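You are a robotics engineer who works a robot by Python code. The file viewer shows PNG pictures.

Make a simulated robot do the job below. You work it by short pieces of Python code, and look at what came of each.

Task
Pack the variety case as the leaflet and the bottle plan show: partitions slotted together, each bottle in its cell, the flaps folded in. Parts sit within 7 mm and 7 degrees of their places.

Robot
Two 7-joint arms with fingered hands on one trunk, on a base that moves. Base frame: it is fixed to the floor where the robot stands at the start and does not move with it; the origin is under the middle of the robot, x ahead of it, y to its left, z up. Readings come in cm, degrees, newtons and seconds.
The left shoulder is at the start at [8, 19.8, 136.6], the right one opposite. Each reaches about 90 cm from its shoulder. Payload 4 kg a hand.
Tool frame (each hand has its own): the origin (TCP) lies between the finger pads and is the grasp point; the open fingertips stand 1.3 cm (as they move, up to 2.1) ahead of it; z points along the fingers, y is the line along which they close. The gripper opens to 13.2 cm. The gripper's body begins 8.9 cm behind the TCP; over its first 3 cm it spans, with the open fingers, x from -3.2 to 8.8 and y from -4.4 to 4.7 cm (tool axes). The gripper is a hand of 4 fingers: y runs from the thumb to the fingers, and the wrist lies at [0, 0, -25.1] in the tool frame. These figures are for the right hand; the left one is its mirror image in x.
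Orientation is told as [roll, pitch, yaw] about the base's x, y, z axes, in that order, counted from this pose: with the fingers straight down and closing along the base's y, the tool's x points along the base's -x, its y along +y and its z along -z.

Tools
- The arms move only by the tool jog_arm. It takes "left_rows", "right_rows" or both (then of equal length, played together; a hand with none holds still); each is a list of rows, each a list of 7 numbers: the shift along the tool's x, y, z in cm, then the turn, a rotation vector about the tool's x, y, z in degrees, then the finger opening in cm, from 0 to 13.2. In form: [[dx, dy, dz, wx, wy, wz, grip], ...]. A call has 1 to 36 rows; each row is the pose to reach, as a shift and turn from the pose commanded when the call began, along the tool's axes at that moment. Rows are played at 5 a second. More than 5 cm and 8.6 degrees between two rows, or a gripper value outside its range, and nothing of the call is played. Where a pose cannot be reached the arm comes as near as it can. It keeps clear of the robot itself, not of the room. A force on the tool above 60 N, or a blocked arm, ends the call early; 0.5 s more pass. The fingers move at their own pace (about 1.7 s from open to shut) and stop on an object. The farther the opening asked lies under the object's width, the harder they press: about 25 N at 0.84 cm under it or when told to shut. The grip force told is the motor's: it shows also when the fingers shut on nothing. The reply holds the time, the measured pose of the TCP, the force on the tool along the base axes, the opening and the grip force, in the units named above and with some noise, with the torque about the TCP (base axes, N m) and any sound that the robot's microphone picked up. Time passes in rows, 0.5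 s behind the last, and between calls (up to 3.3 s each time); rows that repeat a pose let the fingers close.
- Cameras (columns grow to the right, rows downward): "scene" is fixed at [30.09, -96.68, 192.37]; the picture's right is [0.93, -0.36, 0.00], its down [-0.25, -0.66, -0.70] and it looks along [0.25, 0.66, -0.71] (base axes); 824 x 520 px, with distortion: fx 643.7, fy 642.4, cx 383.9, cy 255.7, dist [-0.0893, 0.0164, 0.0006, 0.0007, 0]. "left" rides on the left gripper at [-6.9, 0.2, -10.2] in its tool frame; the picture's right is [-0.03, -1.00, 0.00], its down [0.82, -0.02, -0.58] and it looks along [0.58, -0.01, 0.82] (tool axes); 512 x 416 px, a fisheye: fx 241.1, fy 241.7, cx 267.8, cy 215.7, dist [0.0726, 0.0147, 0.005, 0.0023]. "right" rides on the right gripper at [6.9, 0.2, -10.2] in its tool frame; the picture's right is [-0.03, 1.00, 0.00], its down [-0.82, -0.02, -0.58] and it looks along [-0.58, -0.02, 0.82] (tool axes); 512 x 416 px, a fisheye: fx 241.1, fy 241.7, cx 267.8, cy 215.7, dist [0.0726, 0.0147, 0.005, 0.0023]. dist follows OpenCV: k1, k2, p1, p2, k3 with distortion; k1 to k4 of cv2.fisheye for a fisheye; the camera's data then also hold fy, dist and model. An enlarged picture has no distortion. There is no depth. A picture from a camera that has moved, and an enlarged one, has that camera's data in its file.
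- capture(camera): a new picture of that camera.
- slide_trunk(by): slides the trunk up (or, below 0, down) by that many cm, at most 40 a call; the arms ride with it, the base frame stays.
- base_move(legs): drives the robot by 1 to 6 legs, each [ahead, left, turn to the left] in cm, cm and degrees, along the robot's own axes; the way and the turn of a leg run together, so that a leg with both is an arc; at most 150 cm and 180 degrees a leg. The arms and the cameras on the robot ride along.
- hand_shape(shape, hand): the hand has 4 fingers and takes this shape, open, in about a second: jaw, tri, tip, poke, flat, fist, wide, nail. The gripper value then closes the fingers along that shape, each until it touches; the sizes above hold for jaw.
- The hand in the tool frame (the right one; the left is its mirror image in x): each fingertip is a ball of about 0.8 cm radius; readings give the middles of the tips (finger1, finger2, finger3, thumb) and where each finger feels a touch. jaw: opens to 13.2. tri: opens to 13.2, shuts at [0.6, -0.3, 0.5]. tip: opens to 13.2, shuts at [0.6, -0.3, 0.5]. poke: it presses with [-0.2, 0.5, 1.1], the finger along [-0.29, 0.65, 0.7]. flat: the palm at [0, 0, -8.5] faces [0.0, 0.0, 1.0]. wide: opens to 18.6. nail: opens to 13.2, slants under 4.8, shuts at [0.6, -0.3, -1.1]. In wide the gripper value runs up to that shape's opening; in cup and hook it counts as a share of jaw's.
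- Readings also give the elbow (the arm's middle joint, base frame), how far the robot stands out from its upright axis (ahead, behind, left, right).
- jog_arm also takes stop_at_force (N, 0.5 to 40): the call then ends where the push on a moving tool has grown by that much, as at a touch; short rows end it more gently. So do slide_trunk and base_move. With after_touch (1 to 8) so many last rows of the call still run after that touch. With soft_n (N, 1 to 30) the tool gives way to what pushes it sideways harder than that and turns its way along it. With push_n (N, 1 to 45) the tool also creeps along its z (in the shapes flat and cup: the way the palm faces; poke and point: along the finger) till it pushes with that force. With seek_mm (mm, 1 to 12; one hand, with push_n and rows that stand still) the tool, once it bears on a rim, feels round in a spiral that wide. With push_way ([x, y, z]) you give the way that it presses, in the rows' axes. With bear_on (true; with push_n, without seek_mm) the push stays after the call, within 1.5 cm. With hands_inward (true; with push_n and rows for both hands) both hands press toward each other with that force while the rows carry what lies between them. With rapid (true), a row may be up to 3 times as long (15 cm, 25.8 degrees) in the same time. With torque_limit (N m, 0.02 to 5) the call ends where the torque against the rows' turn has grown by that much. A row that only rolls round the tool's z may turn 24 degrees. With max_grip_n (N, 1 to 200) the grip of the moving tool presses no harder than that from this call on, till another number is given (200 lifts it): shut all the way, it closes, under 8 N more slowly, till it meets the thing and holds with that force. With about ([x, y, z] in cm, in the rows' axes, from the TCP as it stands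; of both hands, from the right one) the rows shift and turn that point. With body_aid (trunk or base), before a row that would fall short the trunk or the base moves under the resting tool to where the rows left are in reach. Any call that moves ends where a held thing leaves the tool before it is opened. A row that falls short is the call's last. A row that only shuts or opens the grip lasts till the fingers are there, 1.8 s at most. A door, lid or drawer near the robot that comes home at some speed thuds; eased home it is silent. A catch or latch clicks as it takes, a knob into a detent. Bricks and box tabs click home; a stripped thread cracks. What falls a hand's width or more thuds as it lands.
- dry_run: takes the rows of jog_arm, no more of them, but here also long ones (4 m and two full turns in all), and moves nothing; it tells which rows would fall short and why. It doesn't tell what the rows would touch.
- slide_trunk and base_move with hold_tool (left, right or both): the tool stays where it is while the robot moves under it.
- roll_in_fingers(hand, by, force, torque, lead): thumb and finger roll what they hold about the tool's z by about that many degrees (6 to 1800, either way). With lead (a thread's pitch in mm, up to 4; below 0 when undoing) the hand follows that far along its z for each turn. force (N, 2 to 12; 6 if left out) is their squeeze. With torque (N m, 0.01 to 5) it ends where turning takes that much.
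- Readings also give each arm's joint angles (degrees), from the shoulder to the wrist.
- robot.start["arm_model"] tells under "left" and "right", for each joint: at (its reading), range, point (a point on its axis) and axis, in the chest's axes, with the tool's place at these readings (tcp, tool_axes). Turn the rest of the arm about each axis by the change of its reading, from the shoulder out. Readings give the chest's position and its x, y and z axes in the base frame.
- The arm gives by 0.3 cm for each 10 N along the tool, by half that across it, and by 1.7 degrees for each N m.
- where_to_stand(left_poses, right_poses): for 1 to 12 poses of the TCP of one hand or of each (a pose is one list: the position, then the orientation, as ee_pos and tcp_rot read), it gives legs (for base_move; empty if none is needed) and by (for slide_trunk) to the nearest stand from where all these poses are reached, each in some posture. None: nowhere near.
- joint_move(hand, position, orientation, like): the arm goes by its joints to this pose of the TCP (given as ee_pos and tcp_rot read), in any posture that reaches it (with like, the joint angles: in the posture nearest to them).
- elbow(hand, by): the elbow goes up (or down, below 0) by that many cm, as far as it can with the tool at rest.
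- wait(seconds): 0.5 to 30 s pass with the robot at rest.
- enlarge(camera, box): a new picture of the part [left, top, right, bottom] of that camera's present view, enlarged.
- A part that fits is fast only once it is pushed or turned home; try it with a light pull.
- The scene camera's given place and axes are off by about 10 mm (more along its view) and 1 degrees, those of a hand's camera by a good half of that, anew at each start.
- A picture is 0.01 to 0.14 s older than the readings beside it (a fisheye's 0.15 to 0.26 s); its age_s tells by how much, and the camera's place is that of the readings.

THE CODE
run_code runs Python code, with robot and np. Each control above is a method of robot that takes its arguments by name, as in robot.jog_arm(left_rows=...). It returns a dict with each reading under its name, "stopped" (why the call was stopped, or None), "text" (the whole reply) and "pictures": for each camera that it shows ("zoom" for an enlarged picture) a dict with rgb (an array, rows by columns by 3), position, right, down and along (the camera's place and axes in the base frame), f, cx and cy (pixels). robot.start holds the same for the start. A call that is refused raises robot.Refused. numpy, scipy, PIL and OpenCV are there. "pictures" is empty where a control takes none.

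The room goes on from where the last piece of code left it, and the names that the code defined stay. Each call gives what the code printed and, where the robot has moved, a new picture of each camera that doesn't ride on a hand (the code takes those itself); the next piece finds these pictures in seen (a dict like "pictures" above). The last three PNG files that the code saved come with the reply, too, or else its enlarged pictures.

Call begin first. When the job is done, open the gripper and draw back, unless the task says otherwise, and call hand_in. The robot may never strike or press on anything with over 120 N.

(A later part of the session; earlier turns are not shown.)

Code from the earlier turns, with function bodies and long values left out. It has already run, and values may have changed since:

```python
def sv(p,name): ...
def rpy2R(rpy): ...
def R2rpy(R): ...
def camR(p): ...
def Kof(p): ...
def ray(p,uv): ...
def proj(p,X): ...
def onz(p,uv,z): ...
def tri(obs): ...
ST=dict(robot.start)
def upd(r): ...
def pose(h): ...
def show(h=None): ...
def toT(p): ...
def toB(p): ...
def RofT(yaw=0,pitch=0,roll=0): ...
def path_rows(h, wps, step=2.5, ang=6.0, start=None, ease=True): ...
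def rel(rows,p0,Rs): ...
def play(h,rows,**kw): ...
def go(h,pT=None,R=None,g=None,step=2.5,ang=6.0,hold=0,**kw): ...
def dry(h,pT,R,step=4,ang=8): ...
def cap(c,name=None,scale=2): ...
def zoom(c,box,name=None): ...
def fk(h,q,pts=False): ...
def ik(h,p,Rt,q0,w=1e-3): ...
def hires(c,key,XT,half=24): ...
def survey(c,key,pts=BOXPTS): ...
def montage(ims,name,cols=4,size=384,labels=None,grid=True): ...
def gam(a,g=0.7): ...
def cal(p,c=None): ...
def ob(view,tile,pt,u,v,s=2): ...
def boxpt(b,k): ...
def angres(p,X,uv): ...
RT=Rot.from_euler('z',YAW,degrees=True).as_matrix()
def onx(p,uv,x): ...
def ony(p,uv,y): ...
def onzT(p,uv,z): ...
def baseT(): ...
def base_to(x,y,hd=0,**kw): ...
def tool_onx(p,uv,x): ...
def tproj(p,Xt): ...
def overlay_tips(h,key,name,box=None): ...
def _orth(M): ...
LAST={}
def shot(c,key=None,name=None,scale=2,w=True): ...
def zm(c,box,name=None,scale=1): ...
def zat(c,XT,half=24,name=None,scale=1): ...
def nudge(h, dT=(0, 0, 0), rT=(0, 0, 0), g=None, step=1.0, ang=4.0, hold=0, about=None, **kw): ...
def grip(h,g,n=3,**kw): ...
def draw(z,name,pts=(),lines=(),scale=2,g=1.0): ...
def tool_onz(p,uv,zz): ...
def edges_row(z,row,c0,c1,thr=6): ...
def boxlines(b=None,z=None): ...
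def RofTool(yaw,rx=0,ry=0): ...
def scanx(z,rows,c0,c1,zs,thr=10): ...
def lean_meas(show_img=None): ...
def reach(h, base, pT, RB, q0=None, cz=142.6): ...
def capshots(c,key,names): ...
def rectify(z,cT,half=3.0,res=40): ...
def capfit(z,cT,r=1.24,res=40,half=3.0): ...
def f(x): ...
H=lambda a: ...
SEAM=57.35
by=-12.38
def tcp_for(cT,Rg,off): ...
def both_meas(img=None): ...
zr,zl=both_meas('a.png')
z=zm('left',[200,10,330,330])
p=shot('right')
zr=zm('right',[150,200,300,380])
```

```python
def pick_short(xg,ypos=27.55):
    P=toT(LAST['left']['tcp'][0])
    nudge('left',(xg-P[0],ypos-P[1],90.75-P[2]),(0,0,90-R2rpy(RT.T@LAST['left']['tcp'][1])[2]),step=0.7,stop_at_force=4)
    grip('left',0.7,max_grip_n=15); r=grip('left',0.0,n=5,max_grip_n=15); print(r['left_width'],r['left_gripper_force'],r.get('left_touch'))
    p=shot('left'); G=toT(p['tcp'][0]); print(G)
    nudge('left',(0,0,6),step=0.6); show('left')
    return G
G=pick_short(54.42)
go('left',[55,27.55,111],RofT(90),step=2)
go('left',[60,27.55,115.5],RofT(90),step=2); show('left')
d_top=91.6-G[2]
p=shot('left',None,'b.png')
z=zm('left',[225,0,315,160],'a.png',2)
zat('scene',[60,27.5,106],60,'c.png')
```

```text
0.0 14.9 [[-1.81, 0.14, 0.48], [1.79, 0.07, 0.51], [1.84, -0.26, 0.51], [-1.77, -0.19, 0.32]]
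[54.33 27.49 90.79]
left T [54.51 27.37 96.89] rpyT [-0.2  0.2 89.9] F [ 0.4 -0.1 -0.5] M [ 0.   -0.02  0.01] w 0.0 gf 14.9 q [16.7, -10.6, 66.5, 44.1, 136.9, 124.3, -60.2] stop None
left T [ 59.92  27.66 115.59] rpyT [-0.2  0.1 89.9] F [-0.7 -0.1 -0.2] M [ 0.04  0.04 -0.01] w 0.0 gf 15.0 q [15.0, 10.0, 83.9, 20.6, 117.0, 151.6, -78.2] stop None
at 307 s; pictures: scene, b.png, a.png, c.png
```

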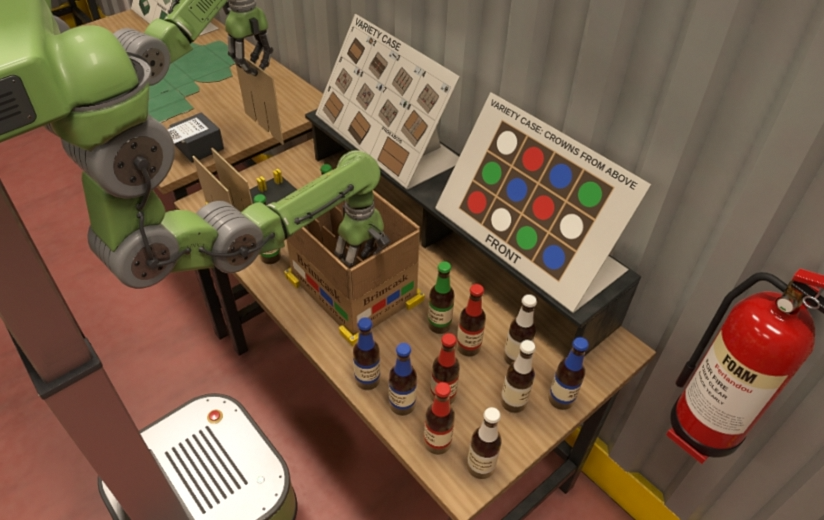

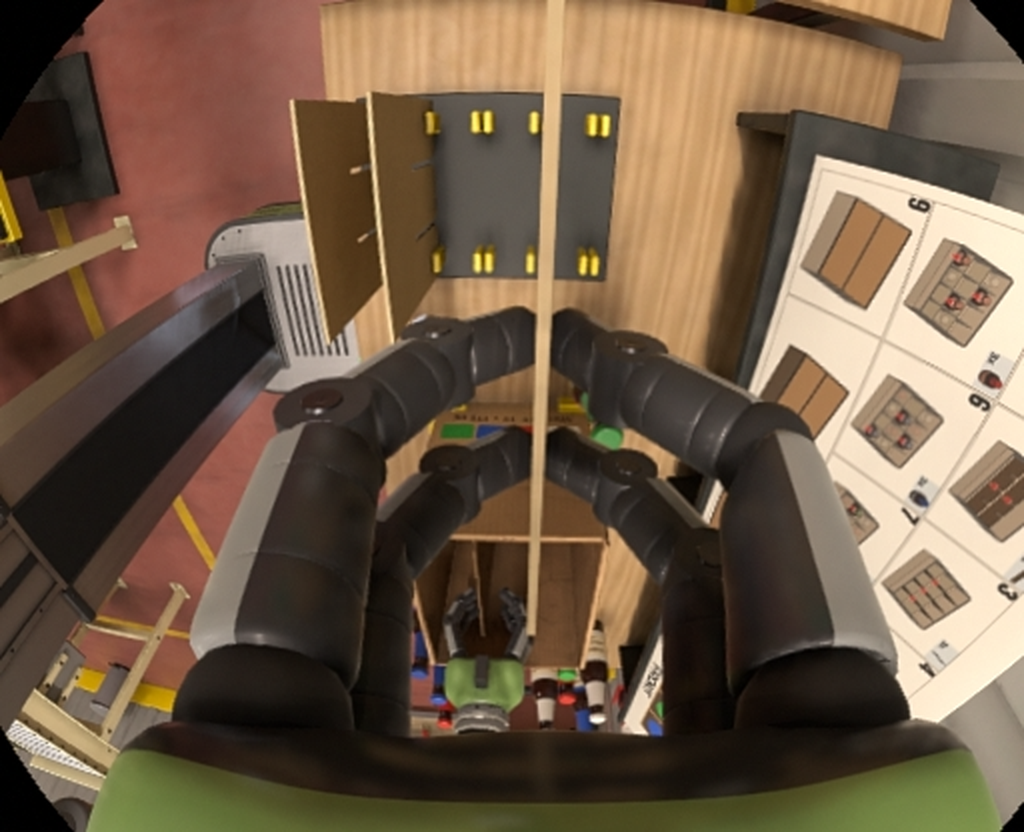

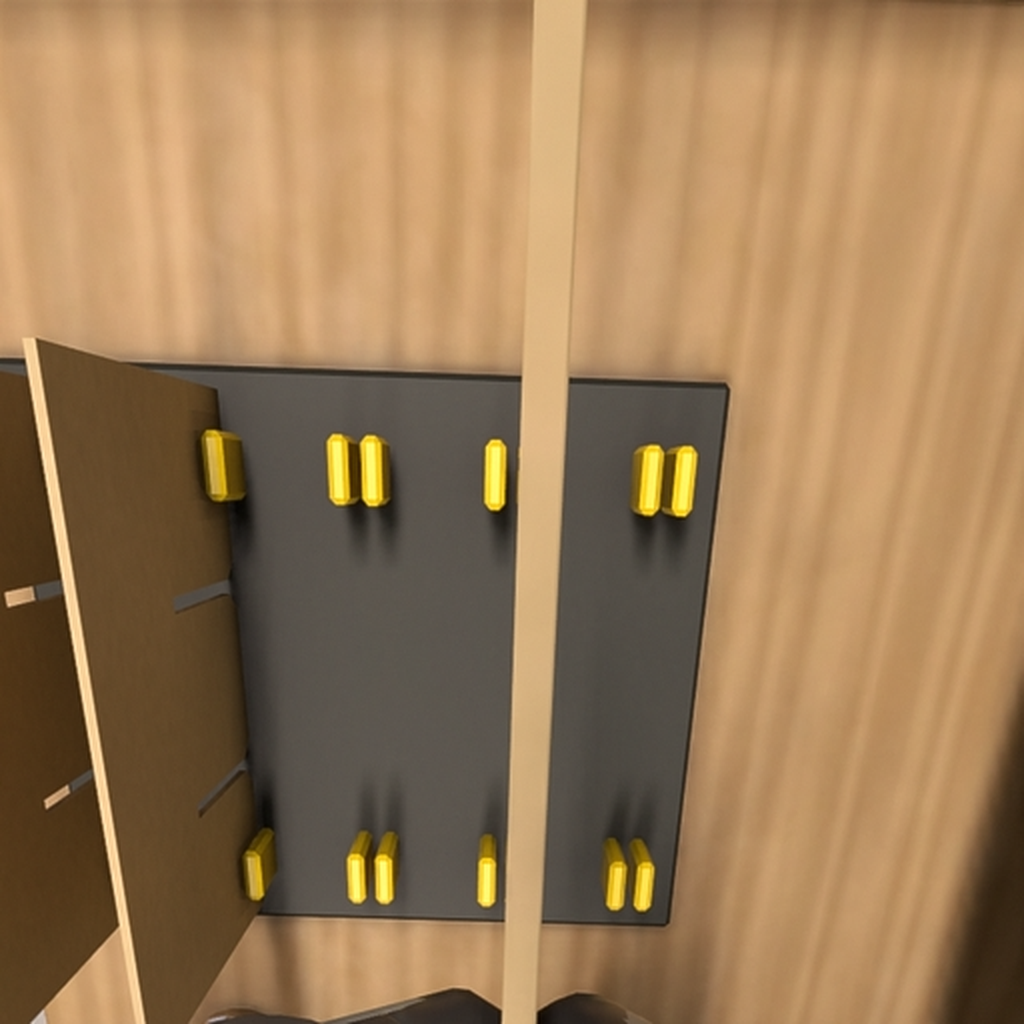

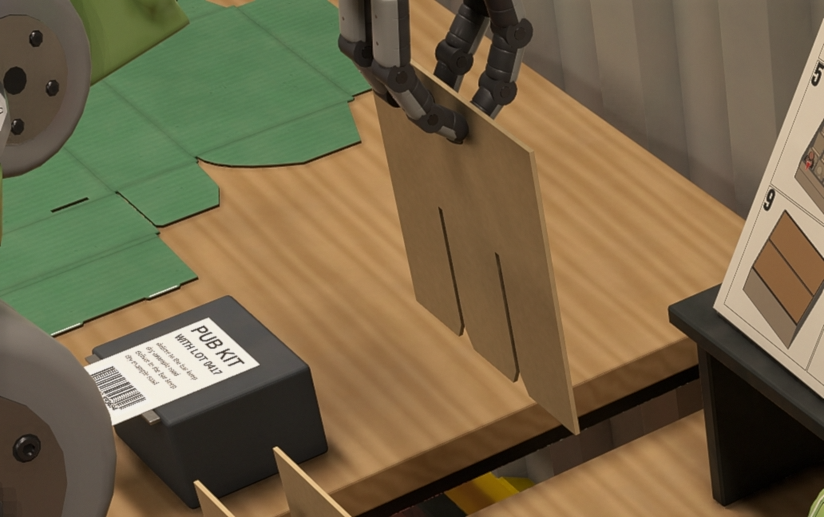

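```python
def short_in_hand():
    z=zm('left',[225,0,315,160]); out=[]
    for row in(60,250,470):
        e=edges_row(z,row,235,310,25); uv=[(c,row) for c,_ in e]
        print(row,'top y',tool_onz(z,uv,-d_top)[:,1],'x',tool_onz(z,uv,-d_top)[0,0].round(1),' as bottom',tool_onz(z,uv,18.5-d_top)[:,1])
    z=zm('left',[240,290,295,345]); col=z['rgb'].astype(float).sum(2)
    return z
z=short_in_hand(); draw(z,'a.png')
print(dry('left',[57.4,5,115.8],RofT(165)))
go('left',[58.5,12,115.8],RofT(150),step=2,ang=5)
go('left',[57.4,by+6.28,115.8],RofT(165),step=1.2,ang=3,stop_at_force=4); show()
p=shot('left',None,'b.png'); print(toT(p['tcp'][0]),R2rpy(RT.T@p['tcp'][1]))
zat('scene',[57.4,-8,102],75,'c.png')
```

```text
60 top y [ 0.22 -0.06] x -8.5  as bottom [ 0.06 -0.77]
250 top y [ 0.45  0.41  0.35  0.31  0.23 -0.08] x -6.6  as bottom [ 0.74  0.62  0.46  0.34  0.08 -0.81]
470 top y [ 0.22 -0.06] x -3.6  as bottom [ 0.06 -0.77]
every row is in reach
left fingertips at the last pose, as now bent (base frame): [[50.9, 22.8, 115.2], [54.5, 22.9, 115.2], [54.4, 24.3, 115.2], [50.8, 24.1, 115.3]]
left T [ 57.41  -6.01 115.85] rpyT [ -0.2   0.  165. ] F [ 0.4  0.5 -0.6] M [ 0.02  0.   -0.01] w 0.0 gf 15.2 q [-25.1, 12.3, 80.2, 22.9, 114.0, 154.8, 34.1] stop None
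right T [ 54.96 -20.05  89.14] rpyT [ 0.1  0.  90.2] F [-0.3 -0.1 -0.2] M [ 0.02  0.   -0.01] w 2.3 gf 0.1 q [-6.1, -9.8, 57.5, 42.5, 144.5, 109.6, -29.5] stop None
[ 57.48  -5.97 115.76] [ -0.14   0.01 164.94]
at 320 s; pictures: scene, a.png, b.png, c.png
```

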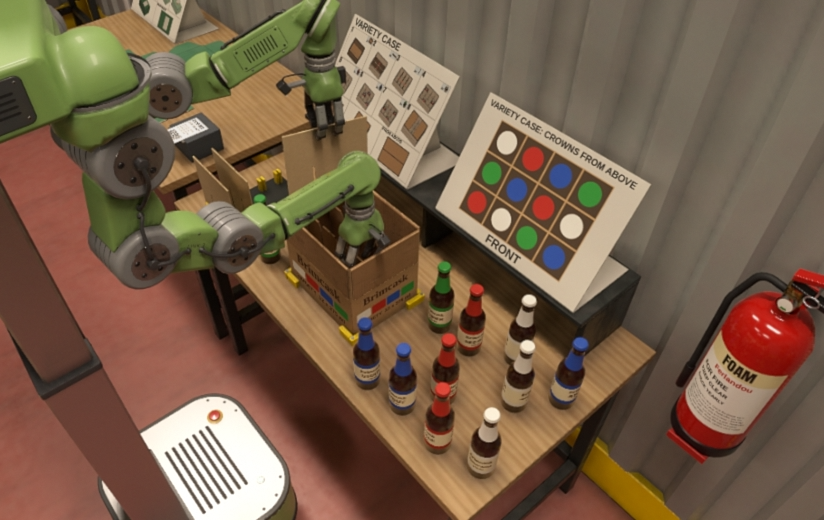

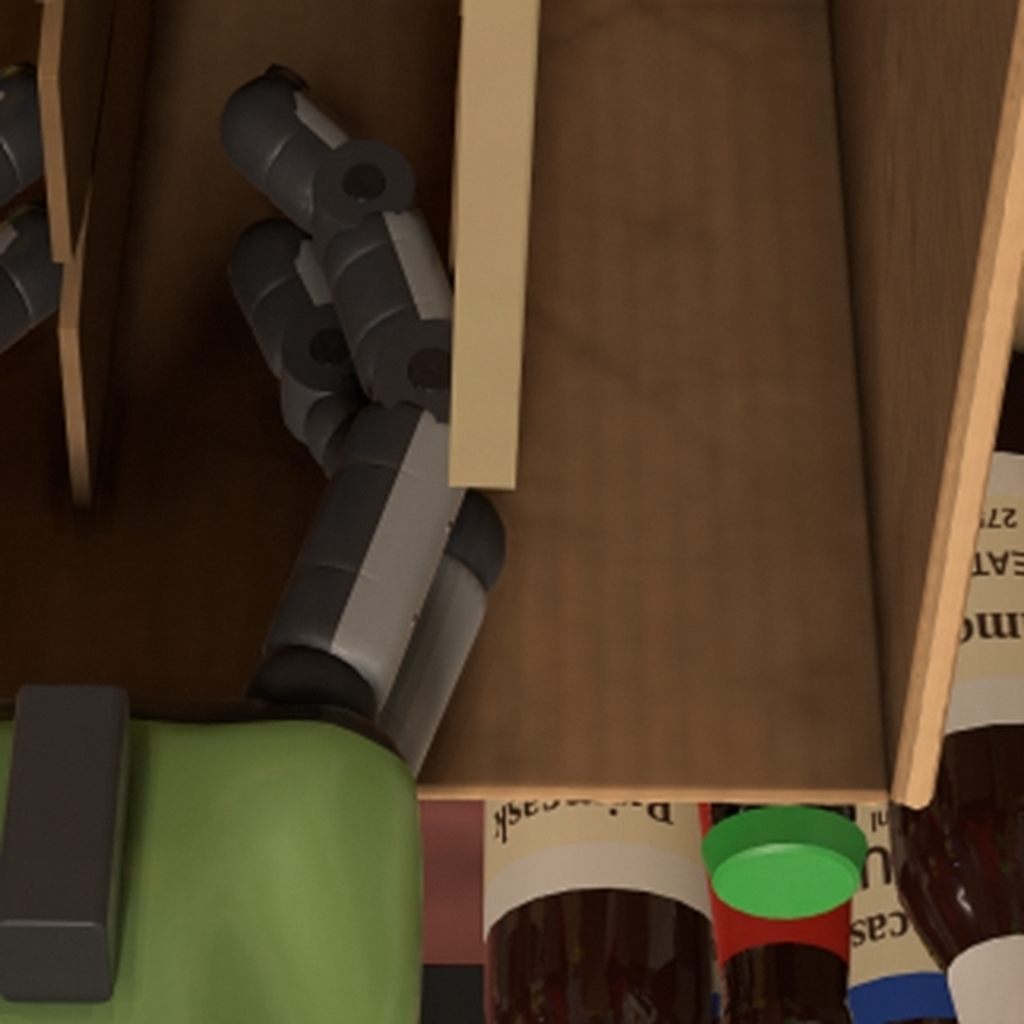

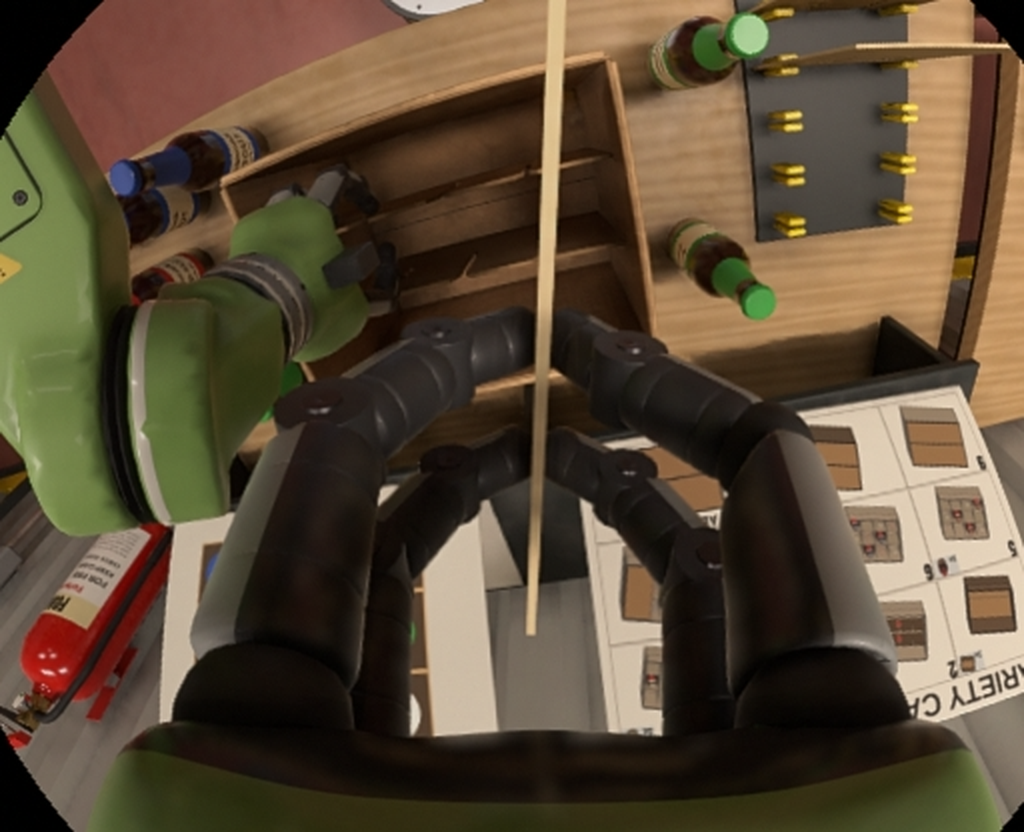

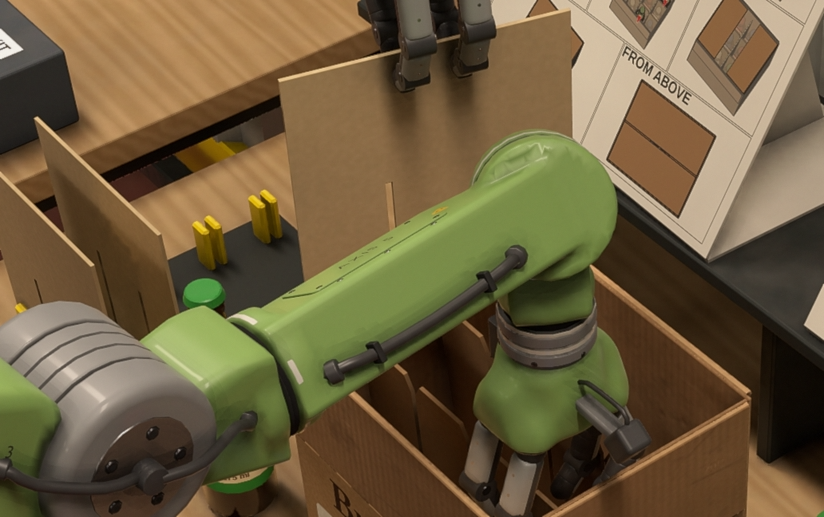

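```python
print('far top corner',tool_onz(z,H([(450,487),(515,489)]),-d_top))
go('left',[SEAM+0.05,by+6.28,111],RofT(165),step=0.4,stop_at_force=2.5); show('left')
if not ST['stopped']:
    go('left',[SEAM+0.05,by+6.28,111],RofT(180),ang=1.2,stop_at_force=2.5); show('left')
if not ST['stopped']:
    nudge('left',(0,0,-1.4),step=0.2,stop_at_force=2.5)
p=shot('left',None); print(toT(p['tcp'][0]),R2rpy(RT.T@p['tcp'][1]))
zl=zm('left',[215,50,335,170]); draw(zl,'a.png',g=0.6)
pr=shot('right',w=False); zr=zm('right',[165,240,345,400]); draw(zr,'b.png',g=0.7)
```

```text
far top corner [[ 9.11  0.2  -0.81]
 [ 9.11 -0.09 -0.81]]
left T [ 57.44  -6.15 111.04] rpyT [ -0.2  -0.1 165. ] F [-0.1  0.1  0.1] M [-0.01 -0.01  0.01] w 0.0 gf 15.4 q [-25.2, 8.8, 75.2, 27.4, 122.1, 145.0, 42.4] stop None
left T [ 57.25  -6.   110.99] rpyT [   0.3   -0.3 -179.8] F [0.3 0.1 0.5] M [ 0.01 -0.11 -0.03] w 0.0 gf 15.1 q [-25.0, 8.7, 72.7, 31.4, 120.3, 148.0, 55.2] stop None
[ 57.44  -6.01 109.49] [   0.32   -0.35 -179.71]
at 328 s; pictures: scene, a.png, b.png
```

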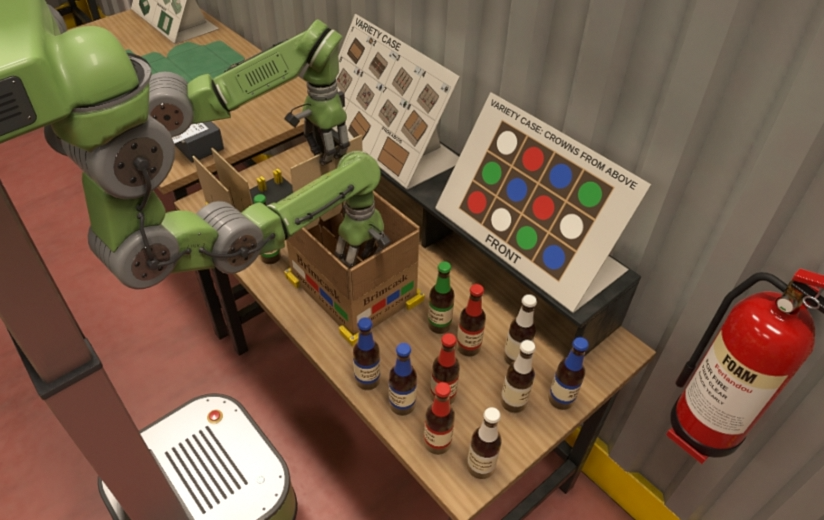

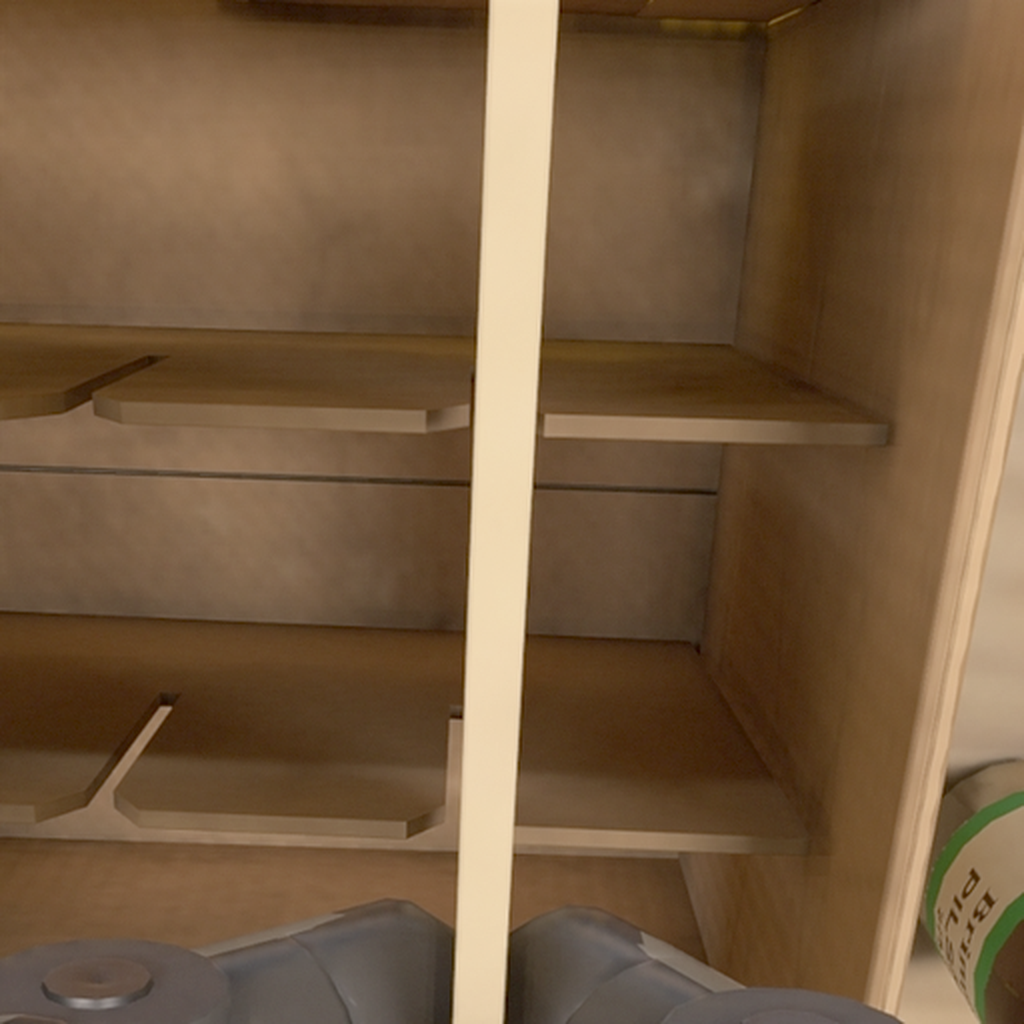

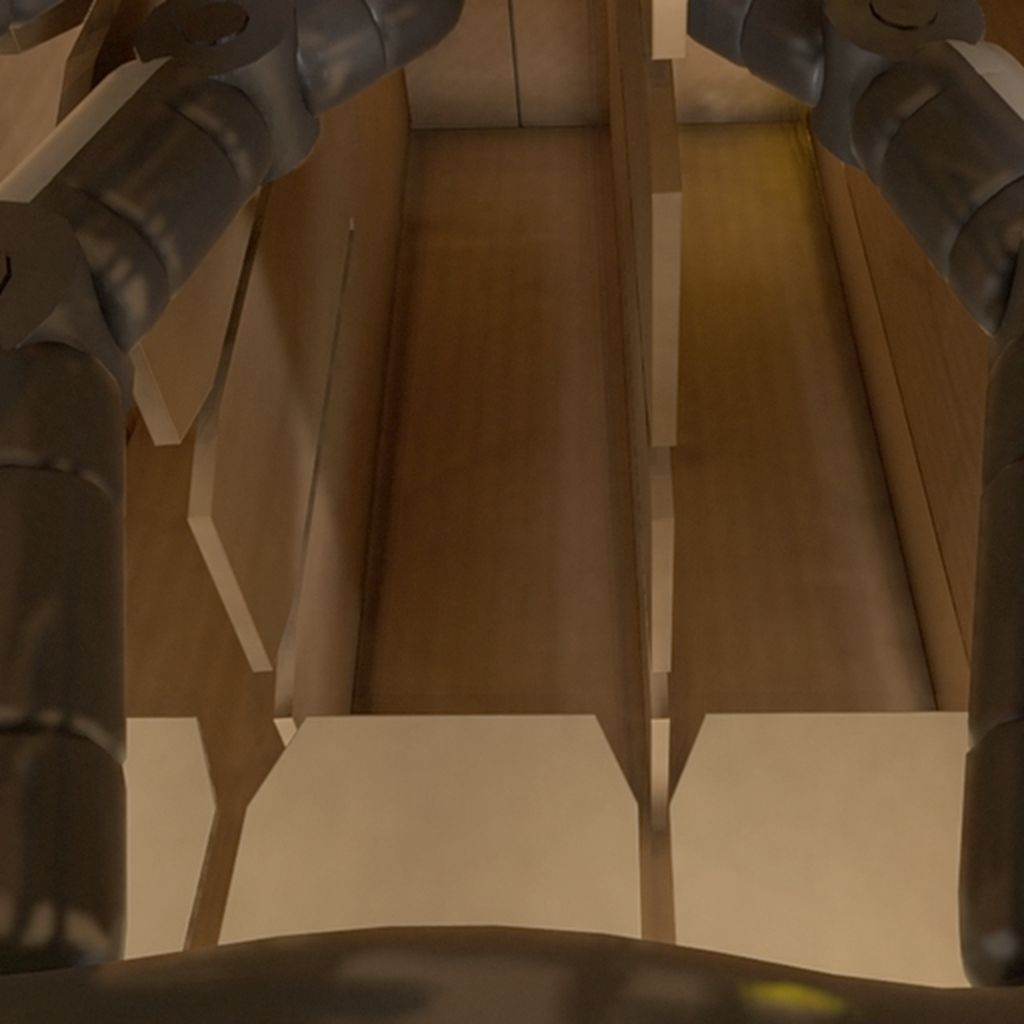

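```python
zc=cal(zl); print('notches',onzT(zc,H([(426,410),(426,430),(545,414),(545,436),(407,822),(407,838)]),91.2))
print('slot bottoms',onzT(zc,H([(450,706),(162,692),(178,694),(148,355),(166,356)]),81.4))
print('seam',onzT(zc,H([(200,474),(700,492)]),72.7))
P,Rt=p['tcp']; print('short bottom centre',toT(P+Rt@np.array([-0.07,-0.07,17.7])),'top',toT(P+Rt@np.array([-0.07,0.07,-0.8])))
zc=cal(zr); zb=toT(P)[2]-17.7
print('bottom pts',onzT(zc,H([(196,717),(307,716),(594,715),(706,714)]),zb))
print('long tops',onzT(zc,H([(252,670),(272,670),(652,671),(670,671)]),91.2),'seam',onzT(zc,H([(519,120)]),72.7))
```

```text
notches [[53.81 -6.9  91.2 ]
 [54.07 -6.89 91.2 ]
 [53.8  -5.12 91.2 ]
 [54.09 -5.1  91.2 ]
 [59.98 -7.07 91.2 ]
 [60.25 -7.06 91.2 ]]
slot bottoms [[ 60.54  -6.44  81.4 ]
 [ 60.48 -12.74  81.4 ]
 [ 60.51 -12.4   81.4 ]
 [ 54.09 -12.61  81.4 ]
 [ 54.1  -12.25  81.4 ]]
seam [[ 57.38 -12.91  72.7 ]
 [ 57.35  -0.37  72.7 ]]
short bottom centre [57.26 -6.04 91.79] top [ 57.38  -6.08 110.29]
bottom pts [[61.15 -6.15 91.79]
 [59.41 -6.13 91.79]
 [54.91 -5.99 91.79]
 [53.14 -5.96 91.79]]
long tops [[60.38 -6.31 91.2 ]
 [60.07 -6.3  91.2 ]
 [53.96 -6.03 91.2 ]
 [53.67 -6.02 91.2 ]] seam [57.3  -0.11 72.7 ]
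at 328 s; pictures: none, as the robot has not moved
```

```python
for uv,y in(((669,58),-19.46),((667,192),-17.7),((664,445),-13.18),((663,518),-11.42),((661,671),-6.9),((660,718),-5.14)):
    print(y,ony(zc,H([uv]),y))
print('short bottom on y=-6.19',ony(zc,H([(196,717),(307,716),(594,715),(706,714)]),-6.19))
print('flare top',ony(zc,H([(216,808),(247,808),(638,804),(671,804)]),-6.19))
print(toT(pr['tcp'][0]),toT(cal(pr)['position']))
```

```text
-19.46 [ 53.98 -19.46  91.49]
-17.7 [ 53.97 -17.7   91.5 ]
-13.18 [ 53.92 -13.18  91.52]
-11.42 [ 53.9  -11.42  91.5 ]
-6.9 [53.85 -6.9  91.54]
-5.14 [53.84 -5.14 91.54]
short bottom on y=-6.19 [[61.14 -6.19 91.8 ]
 [59.4  -6.19 91.81]
 [54.9  -6.19 91.86]
 [53.16 -6.19 91.87]]
flare top [[60.51 -6.19 92.98]
 [60.05 -6.19 92.98]
 [54.27 -6.19 93.01]
 [53.78 -6.19 93.02]]
[ 54.99 -20.02  89.22] [ 54.6  -26.24  99.08]
at 328 s; pictures: none, as the robot has not moved
```

```python
nudge('left',(0.03,-0.05,0),(0,-0.35,-0.3))
nudge('left',(0,0,-3),step=0.15,stop_at_force=2.5); show('left')
if not ST['stopped']: nudge('left',(0,0,-6.3),step=0.3,stop_at_force=2.5); show('left')
p=shot('left',None); print(toT(p['tcp'][0]),R2rpy(RT.T@p['tcp'][1]))
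zl=zm('left',[200,40,350,190]); draw(zl,'a.png',g=0.6)
pr=shot('right',w=False); zr=zm('right',[165,220,345,400]); draw(zr,'b.png',g=0.7)
```

```text
left T [ 57.36  -6.12 106.57] rpyT [  0.7   0.  179.7] F [ 0.1 -0.3  0.4] M [ 0.01 -0.   -0.01] w 0.0 gf 14.9 q [-24.9, 7.2, 66.2, 35.7, 127.2, 139.3, 61.4] stop None
left T [ 57.42  -5.98 100.22] rpyT [  0.7   0.1 179.7] F [ 0.1  1.  -0.5] M [-0.03 -0.04  0.  ] w 0.01 gf 14.8 q [-24.8, 7.1, 55.4, 40.7, 134.4, 128.8, 68.5] stop None
[ 57.49  -5.92 100.2 ] [  0.7    0.11 179.67]
at 338 s; pictures: scene, a.png, b.png
```

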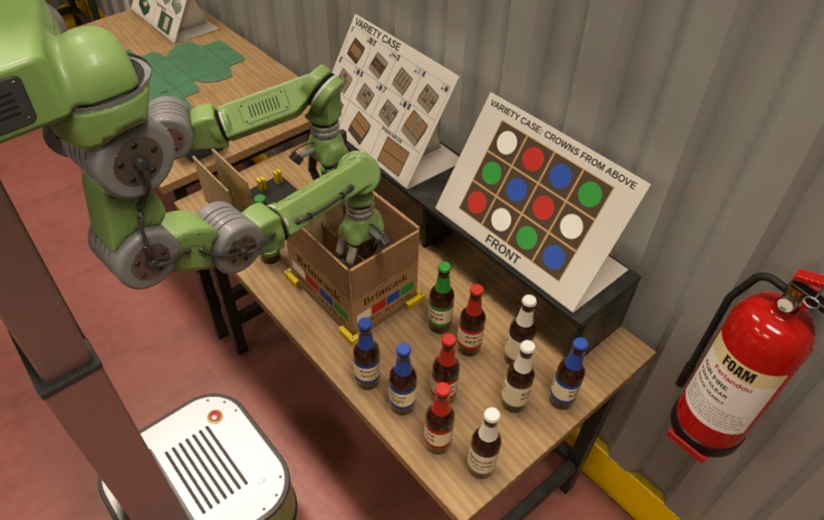

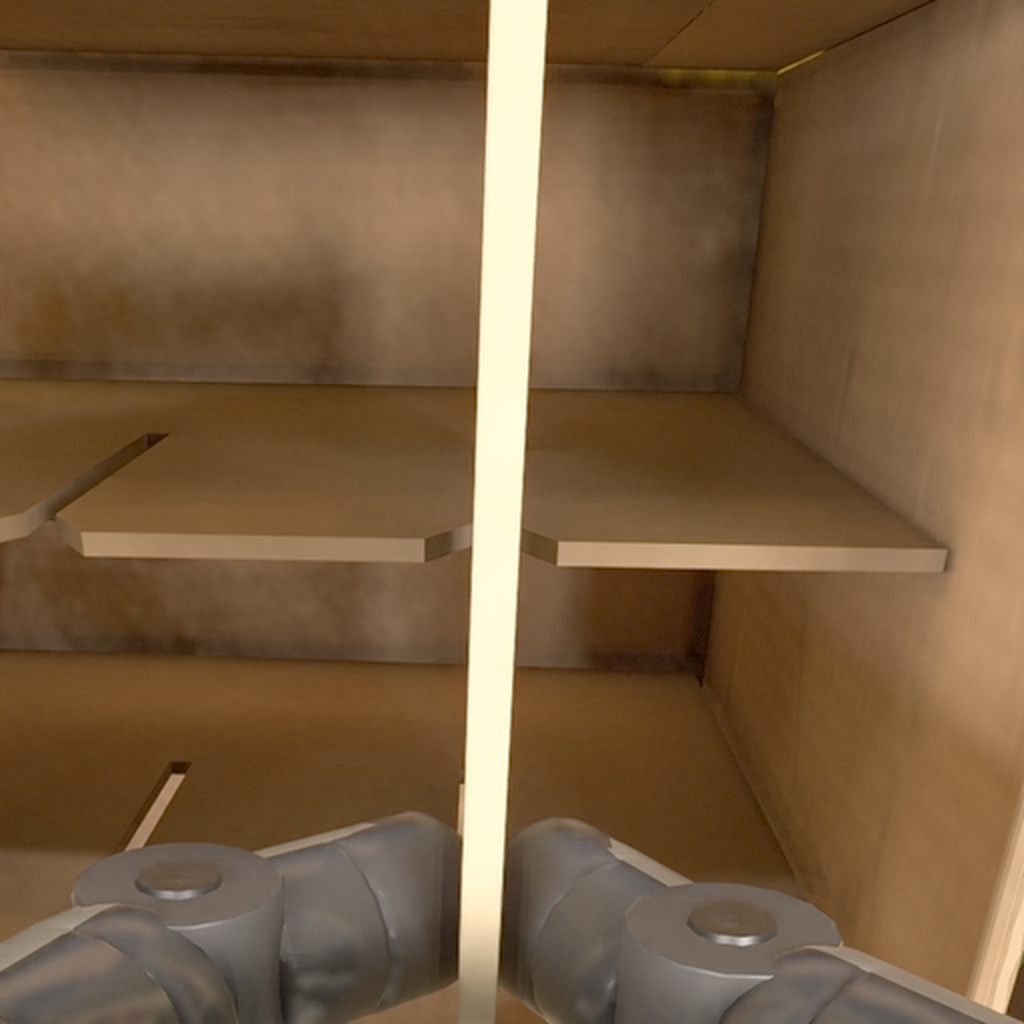

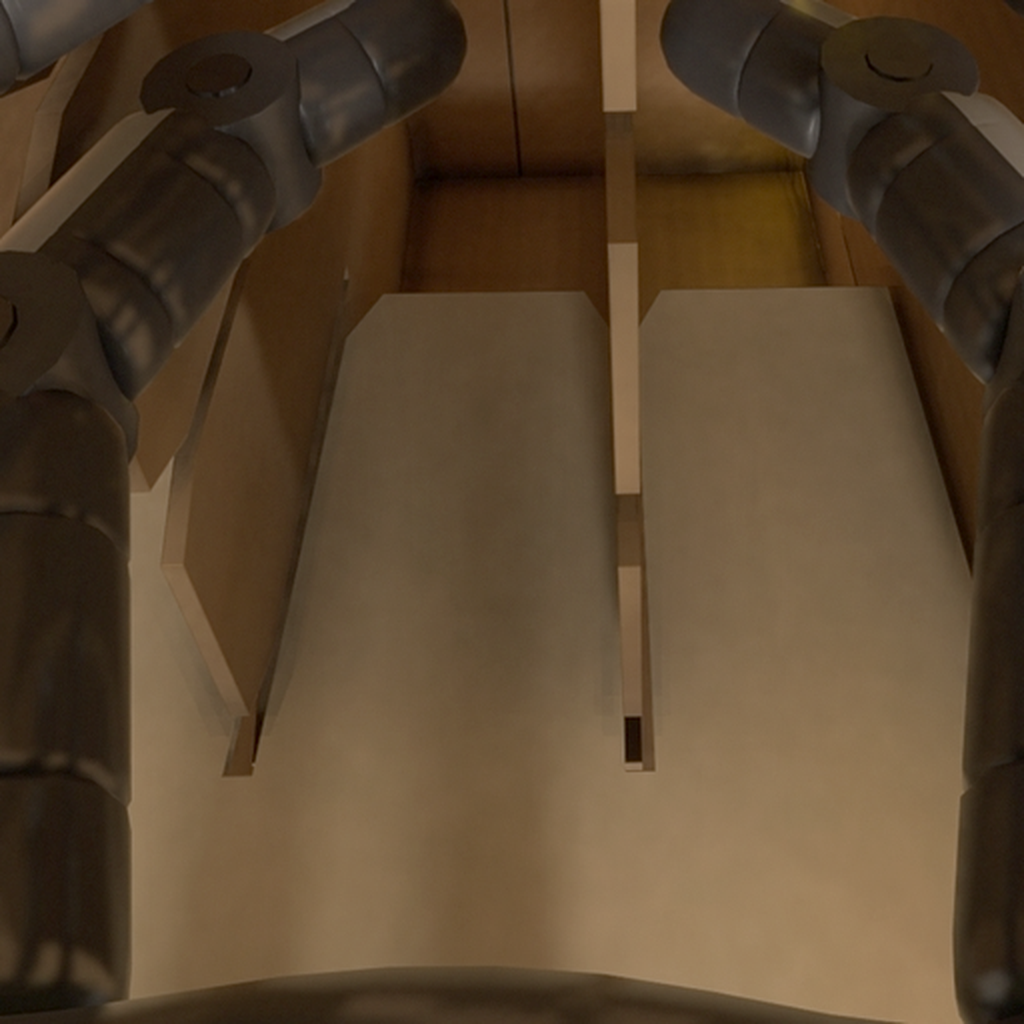

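```python
nudge('left',(0,-0.03,0),(0.35,0,0))
nudge('left',(0,0,-4),step=0.2,stop_at_force=3); show('left')
if not ST['stopped']: nudge('left',(0,0,-6.6),step=0.2,stop_at_force=4); show('left')
p=shot('left',None,'c.png'); print(toT(p['tcp'][0]),R2rpy(RT.T@p['tcp'][1]))
pr=shot('right',w=False); zr=zm('right',[165,200,345,400]); draw(zr,'b.png',g=0.7)
```

```text
left T [57.45 -6.07 96.29] rpyT [  0.3   0.5 179.8] F [ 0.4  0.4 -1. ] M [-0.01  0.03 -0.02] w 0.01 gf 14.7 q [-25.2, 8.4, 48.4, 41.8, 138.4, 121.3, 73.3] stop None
STOPPED: stopped in row 32 (left hand): the force on the tool changed by as much as was asked; the commanded pose now lies on the row's line, as far along as the tool got
left T [57.38 -6.1  90.53] rpyT [  0.3   0.5 179.8] F [-0.  -0.4 -1. ] M [-0.04 -0.04 -0.04] w 0.0 gf 14.6 q [-25.2, 11.7, 38.4, 41.0, 144.5, 110.1, 79.4] stop stopped in row 32 (left hand): the force on the tool changed by as much as was asked; the commanded pose now lies on the row's line, as far along as the tool got
[57.44 -6.08 90.63] [  0.32   0.46 179.77]
at 350 s; pictures: scene, c.png, b.png
```

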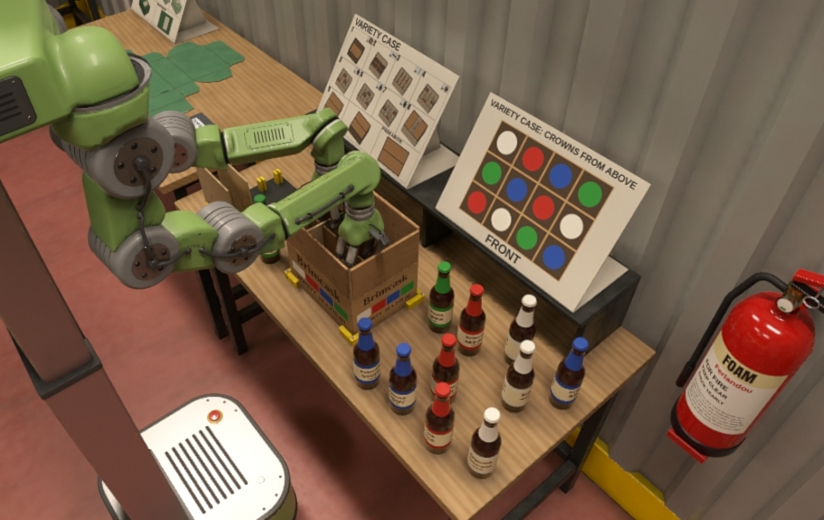

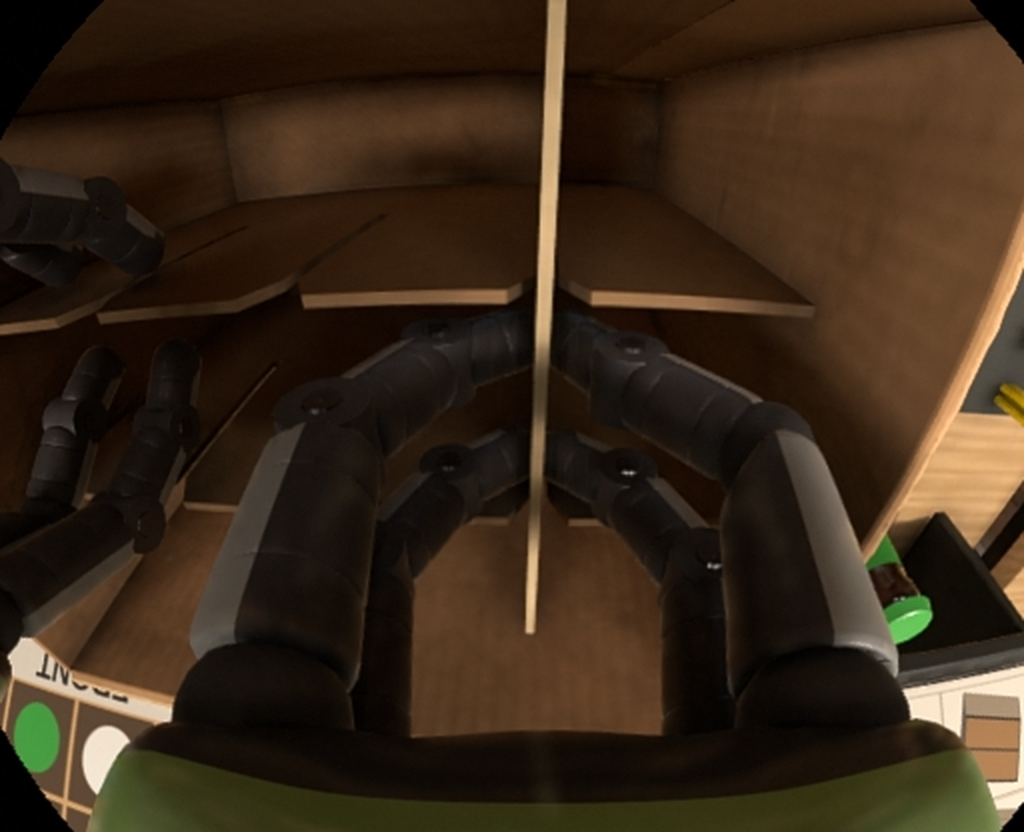

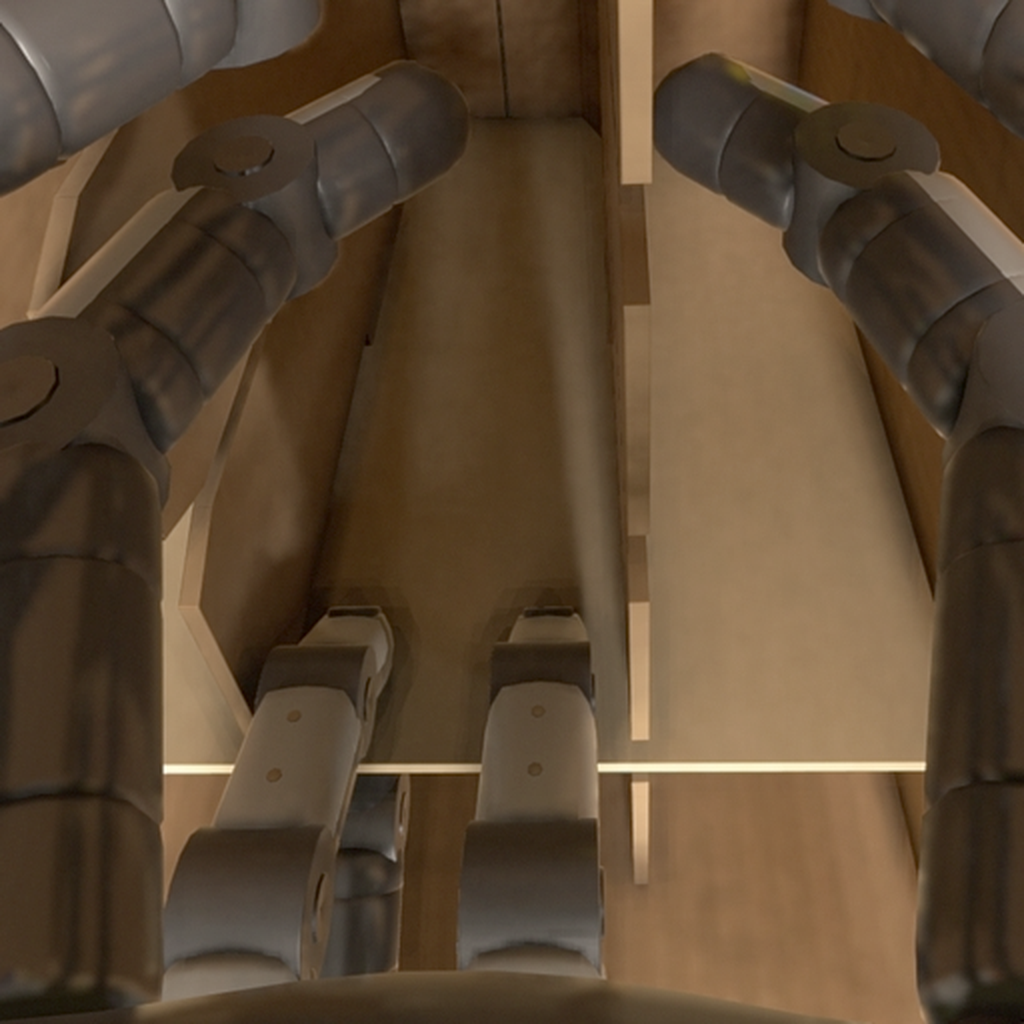

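```python
grip('left',0.0,n=2,max_grip_n=3)
grip('left',0.7,n=3); grip('left',1.8,n=3)
nudge('left',(0,0,4),step=0.5)
go('left',[56,0,106],RofT(180),step=1.5)
nudge('right',(-0.35,0,0),step=0.1); nudge('right',(0,0,4),step=0.4)
go('right',[56,-19,104],RofT(90),step=1.0); show()
go('left',[52,18,104],RofT(100),step=2)
grip('right',9,n=3)
pr=shot('right',None,'a.png'); zr=zm('right',[170,60,360,290]); draw(zr,'b.png',g=0.7)
```

```text
left T [ 55.98   0.01 106.05] rpyT [ -0.2  -0.2 179.8] F [0.1 1.  0. ] M [ 0.02  0.03 -0.02] w 1.59 gf 0.1 q [-19.0, -3.1, 71.8, 42.1, 122.7, 144.3, 51.6] stop None
right T [ 55.99 -18.89 103.99] rpyT [ 0.1  0.1 90.3] F [-0.7  0.   0.3] M [ 0.04 -0.01 -0.03] w 2.3 gf 0.0 q [-7.5, -12.0, 79.3, 39.7, 128.6, 136.2, -44.0] stop None
at 372 s; pictures: scene, a.png, b.png
```

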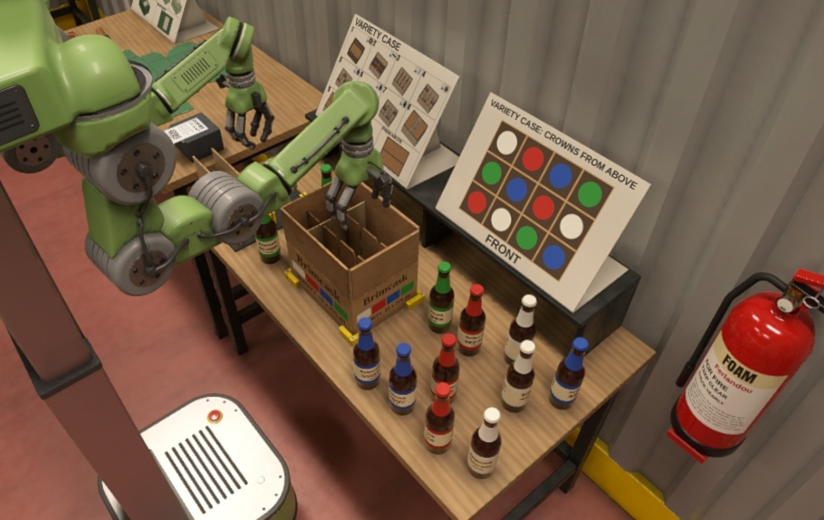

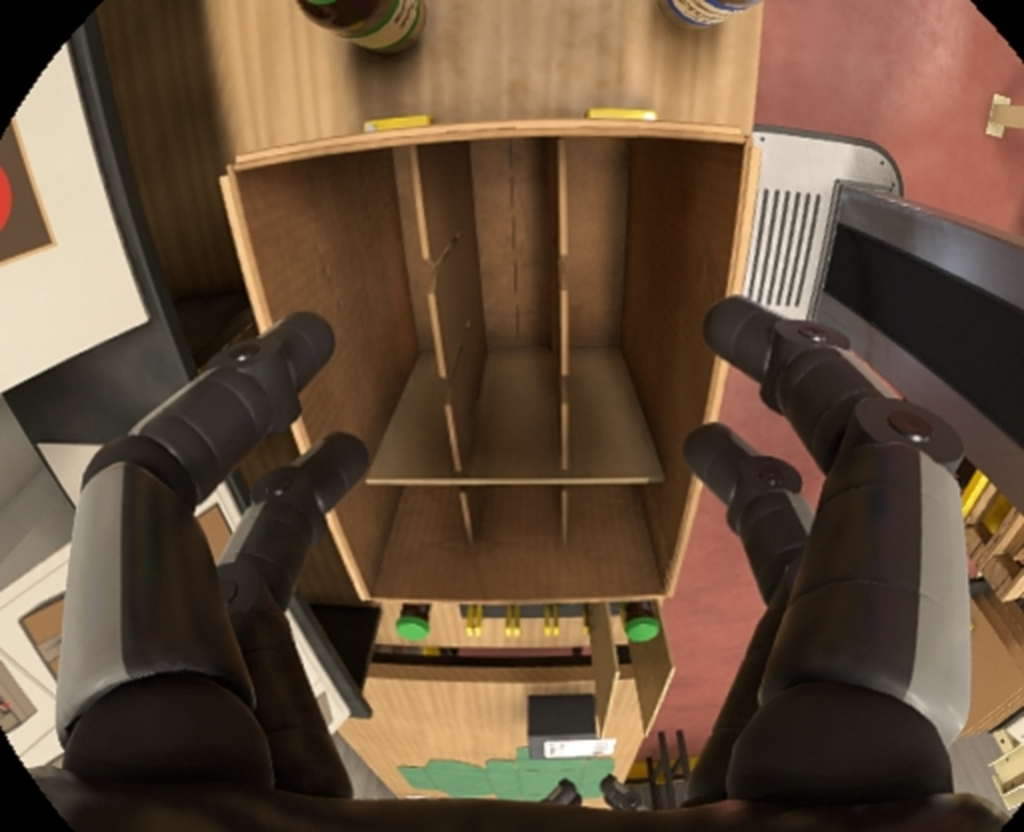

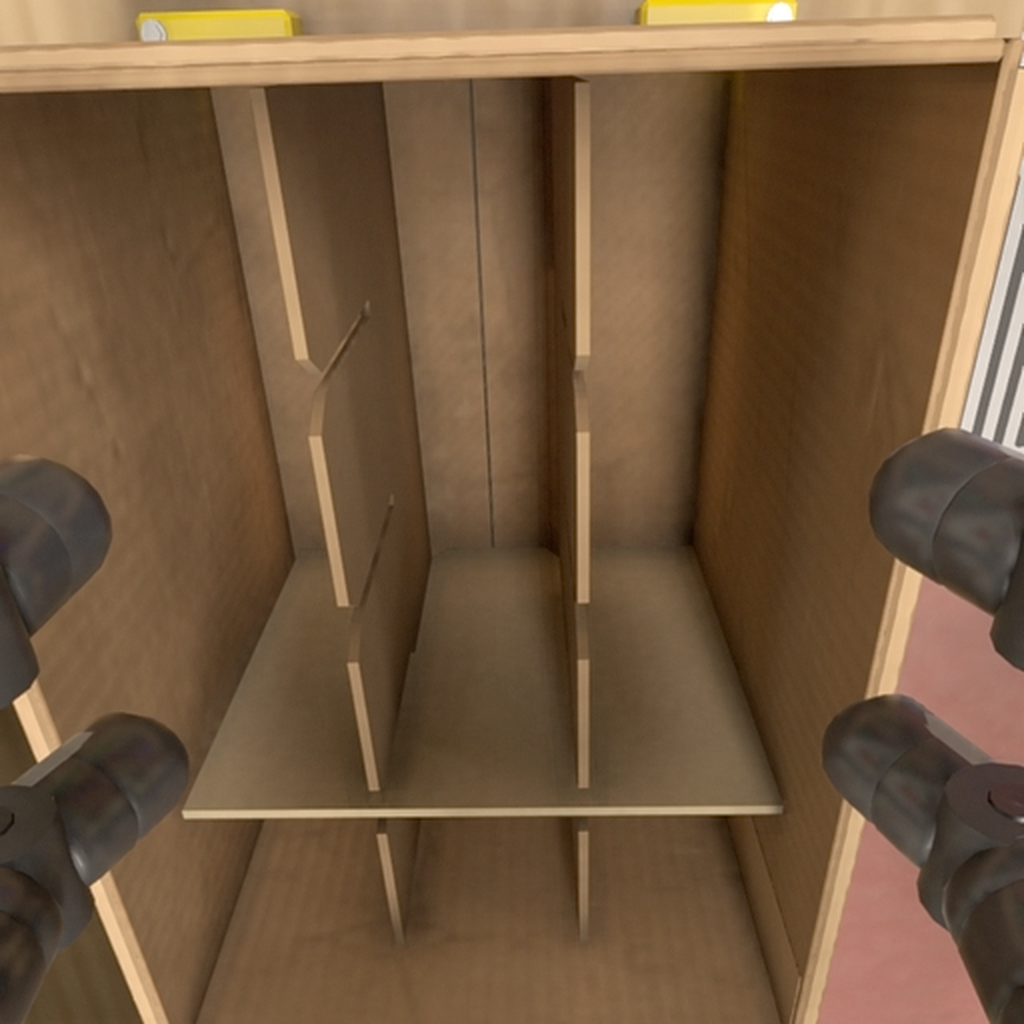

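```python
zc=cal(zr)
print('tops',onzT(zc,H([(259,92),(301,359),(316,436),(343,606),(374,790),(583,84),(583,355),(583,432),(583,603),(583,787)]),91.5))
print('feet',onzT(zc,H([(384,90),(430,550),(472,85),(493,545),(550,90),(552,545)]),73.0))
print('short',onzT(zc,H([(184,815),(782,810)]),91.5))
go('right',[55,-40,107],RofT(90),step=2)
go('left',[49,27.58,100],RofT(90),g=2.0,step=2)
go('left',[49,27.58,94.5],RofT(90),step=1.5); show()
p=shot('left',None); print(toT(p['tcp'][0]))
z=zm('left',[200,10,330,330]); draw(z,'a.png',pts=[[48.76,27.58+d,91.6] for d in(-9.18,0,9.18)])
```

```text
tops [[ 60.79 -24.69  91.5 ]
 [ 60.76 -19.6   91.5 ]
 [ 60.68 -17.82  91.5 ]
 [ 60.64 -13.24  91.5 ]
 [ 60.52  -6.9   91.5 ]
 [ 54.4  -24.69  91.5 ]
 [ 54.33 -19.55  91.5 ]
 [ 54.31 -17.77  91.5 ]
 [ 54.24 -13.17  91.5 ]
 [ 54.15  -6.85  91.5 ]]
feet [[ 60.53 -24.26  73.  ]
 [ 60.28  -6.21  73.  ]
 [ 57.35 -24.35  73.  ]
 [ 57.32  -6.4   73.  ]
 [ 54.54 -24.14  73.  ]
 [ 54.55  -6.33  73.  ]]
short [[66.52 -6.05 91.5 ]
 [47.95 -5.77 91.5 ]]
left T [49.14 27.48 94.38] rpyT [-0.1 -0.1 90. ] F [-0.6  0.2 -1.1] M [ 0.01 -0.06  0.01] w 1.77 gf 0.1 q [19.1, -26.3, 76.6, 49.3, 137.0, 123.6, -62.2] stop None
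right T [ 54.93 -40.05 106.81] rpyT [ 0.1 -0.1 89.9] F [ 0.5 -0.3  0.1] M [0.02 0.02 0.04] w 8.84 gf 0.0 q [20.2, -7.4, 89.3, 27.1, 126.1, 140.1, -73.9] stop None
[49.14 27.53 94.38]
at 380 s; pictures: scene, a.png
```

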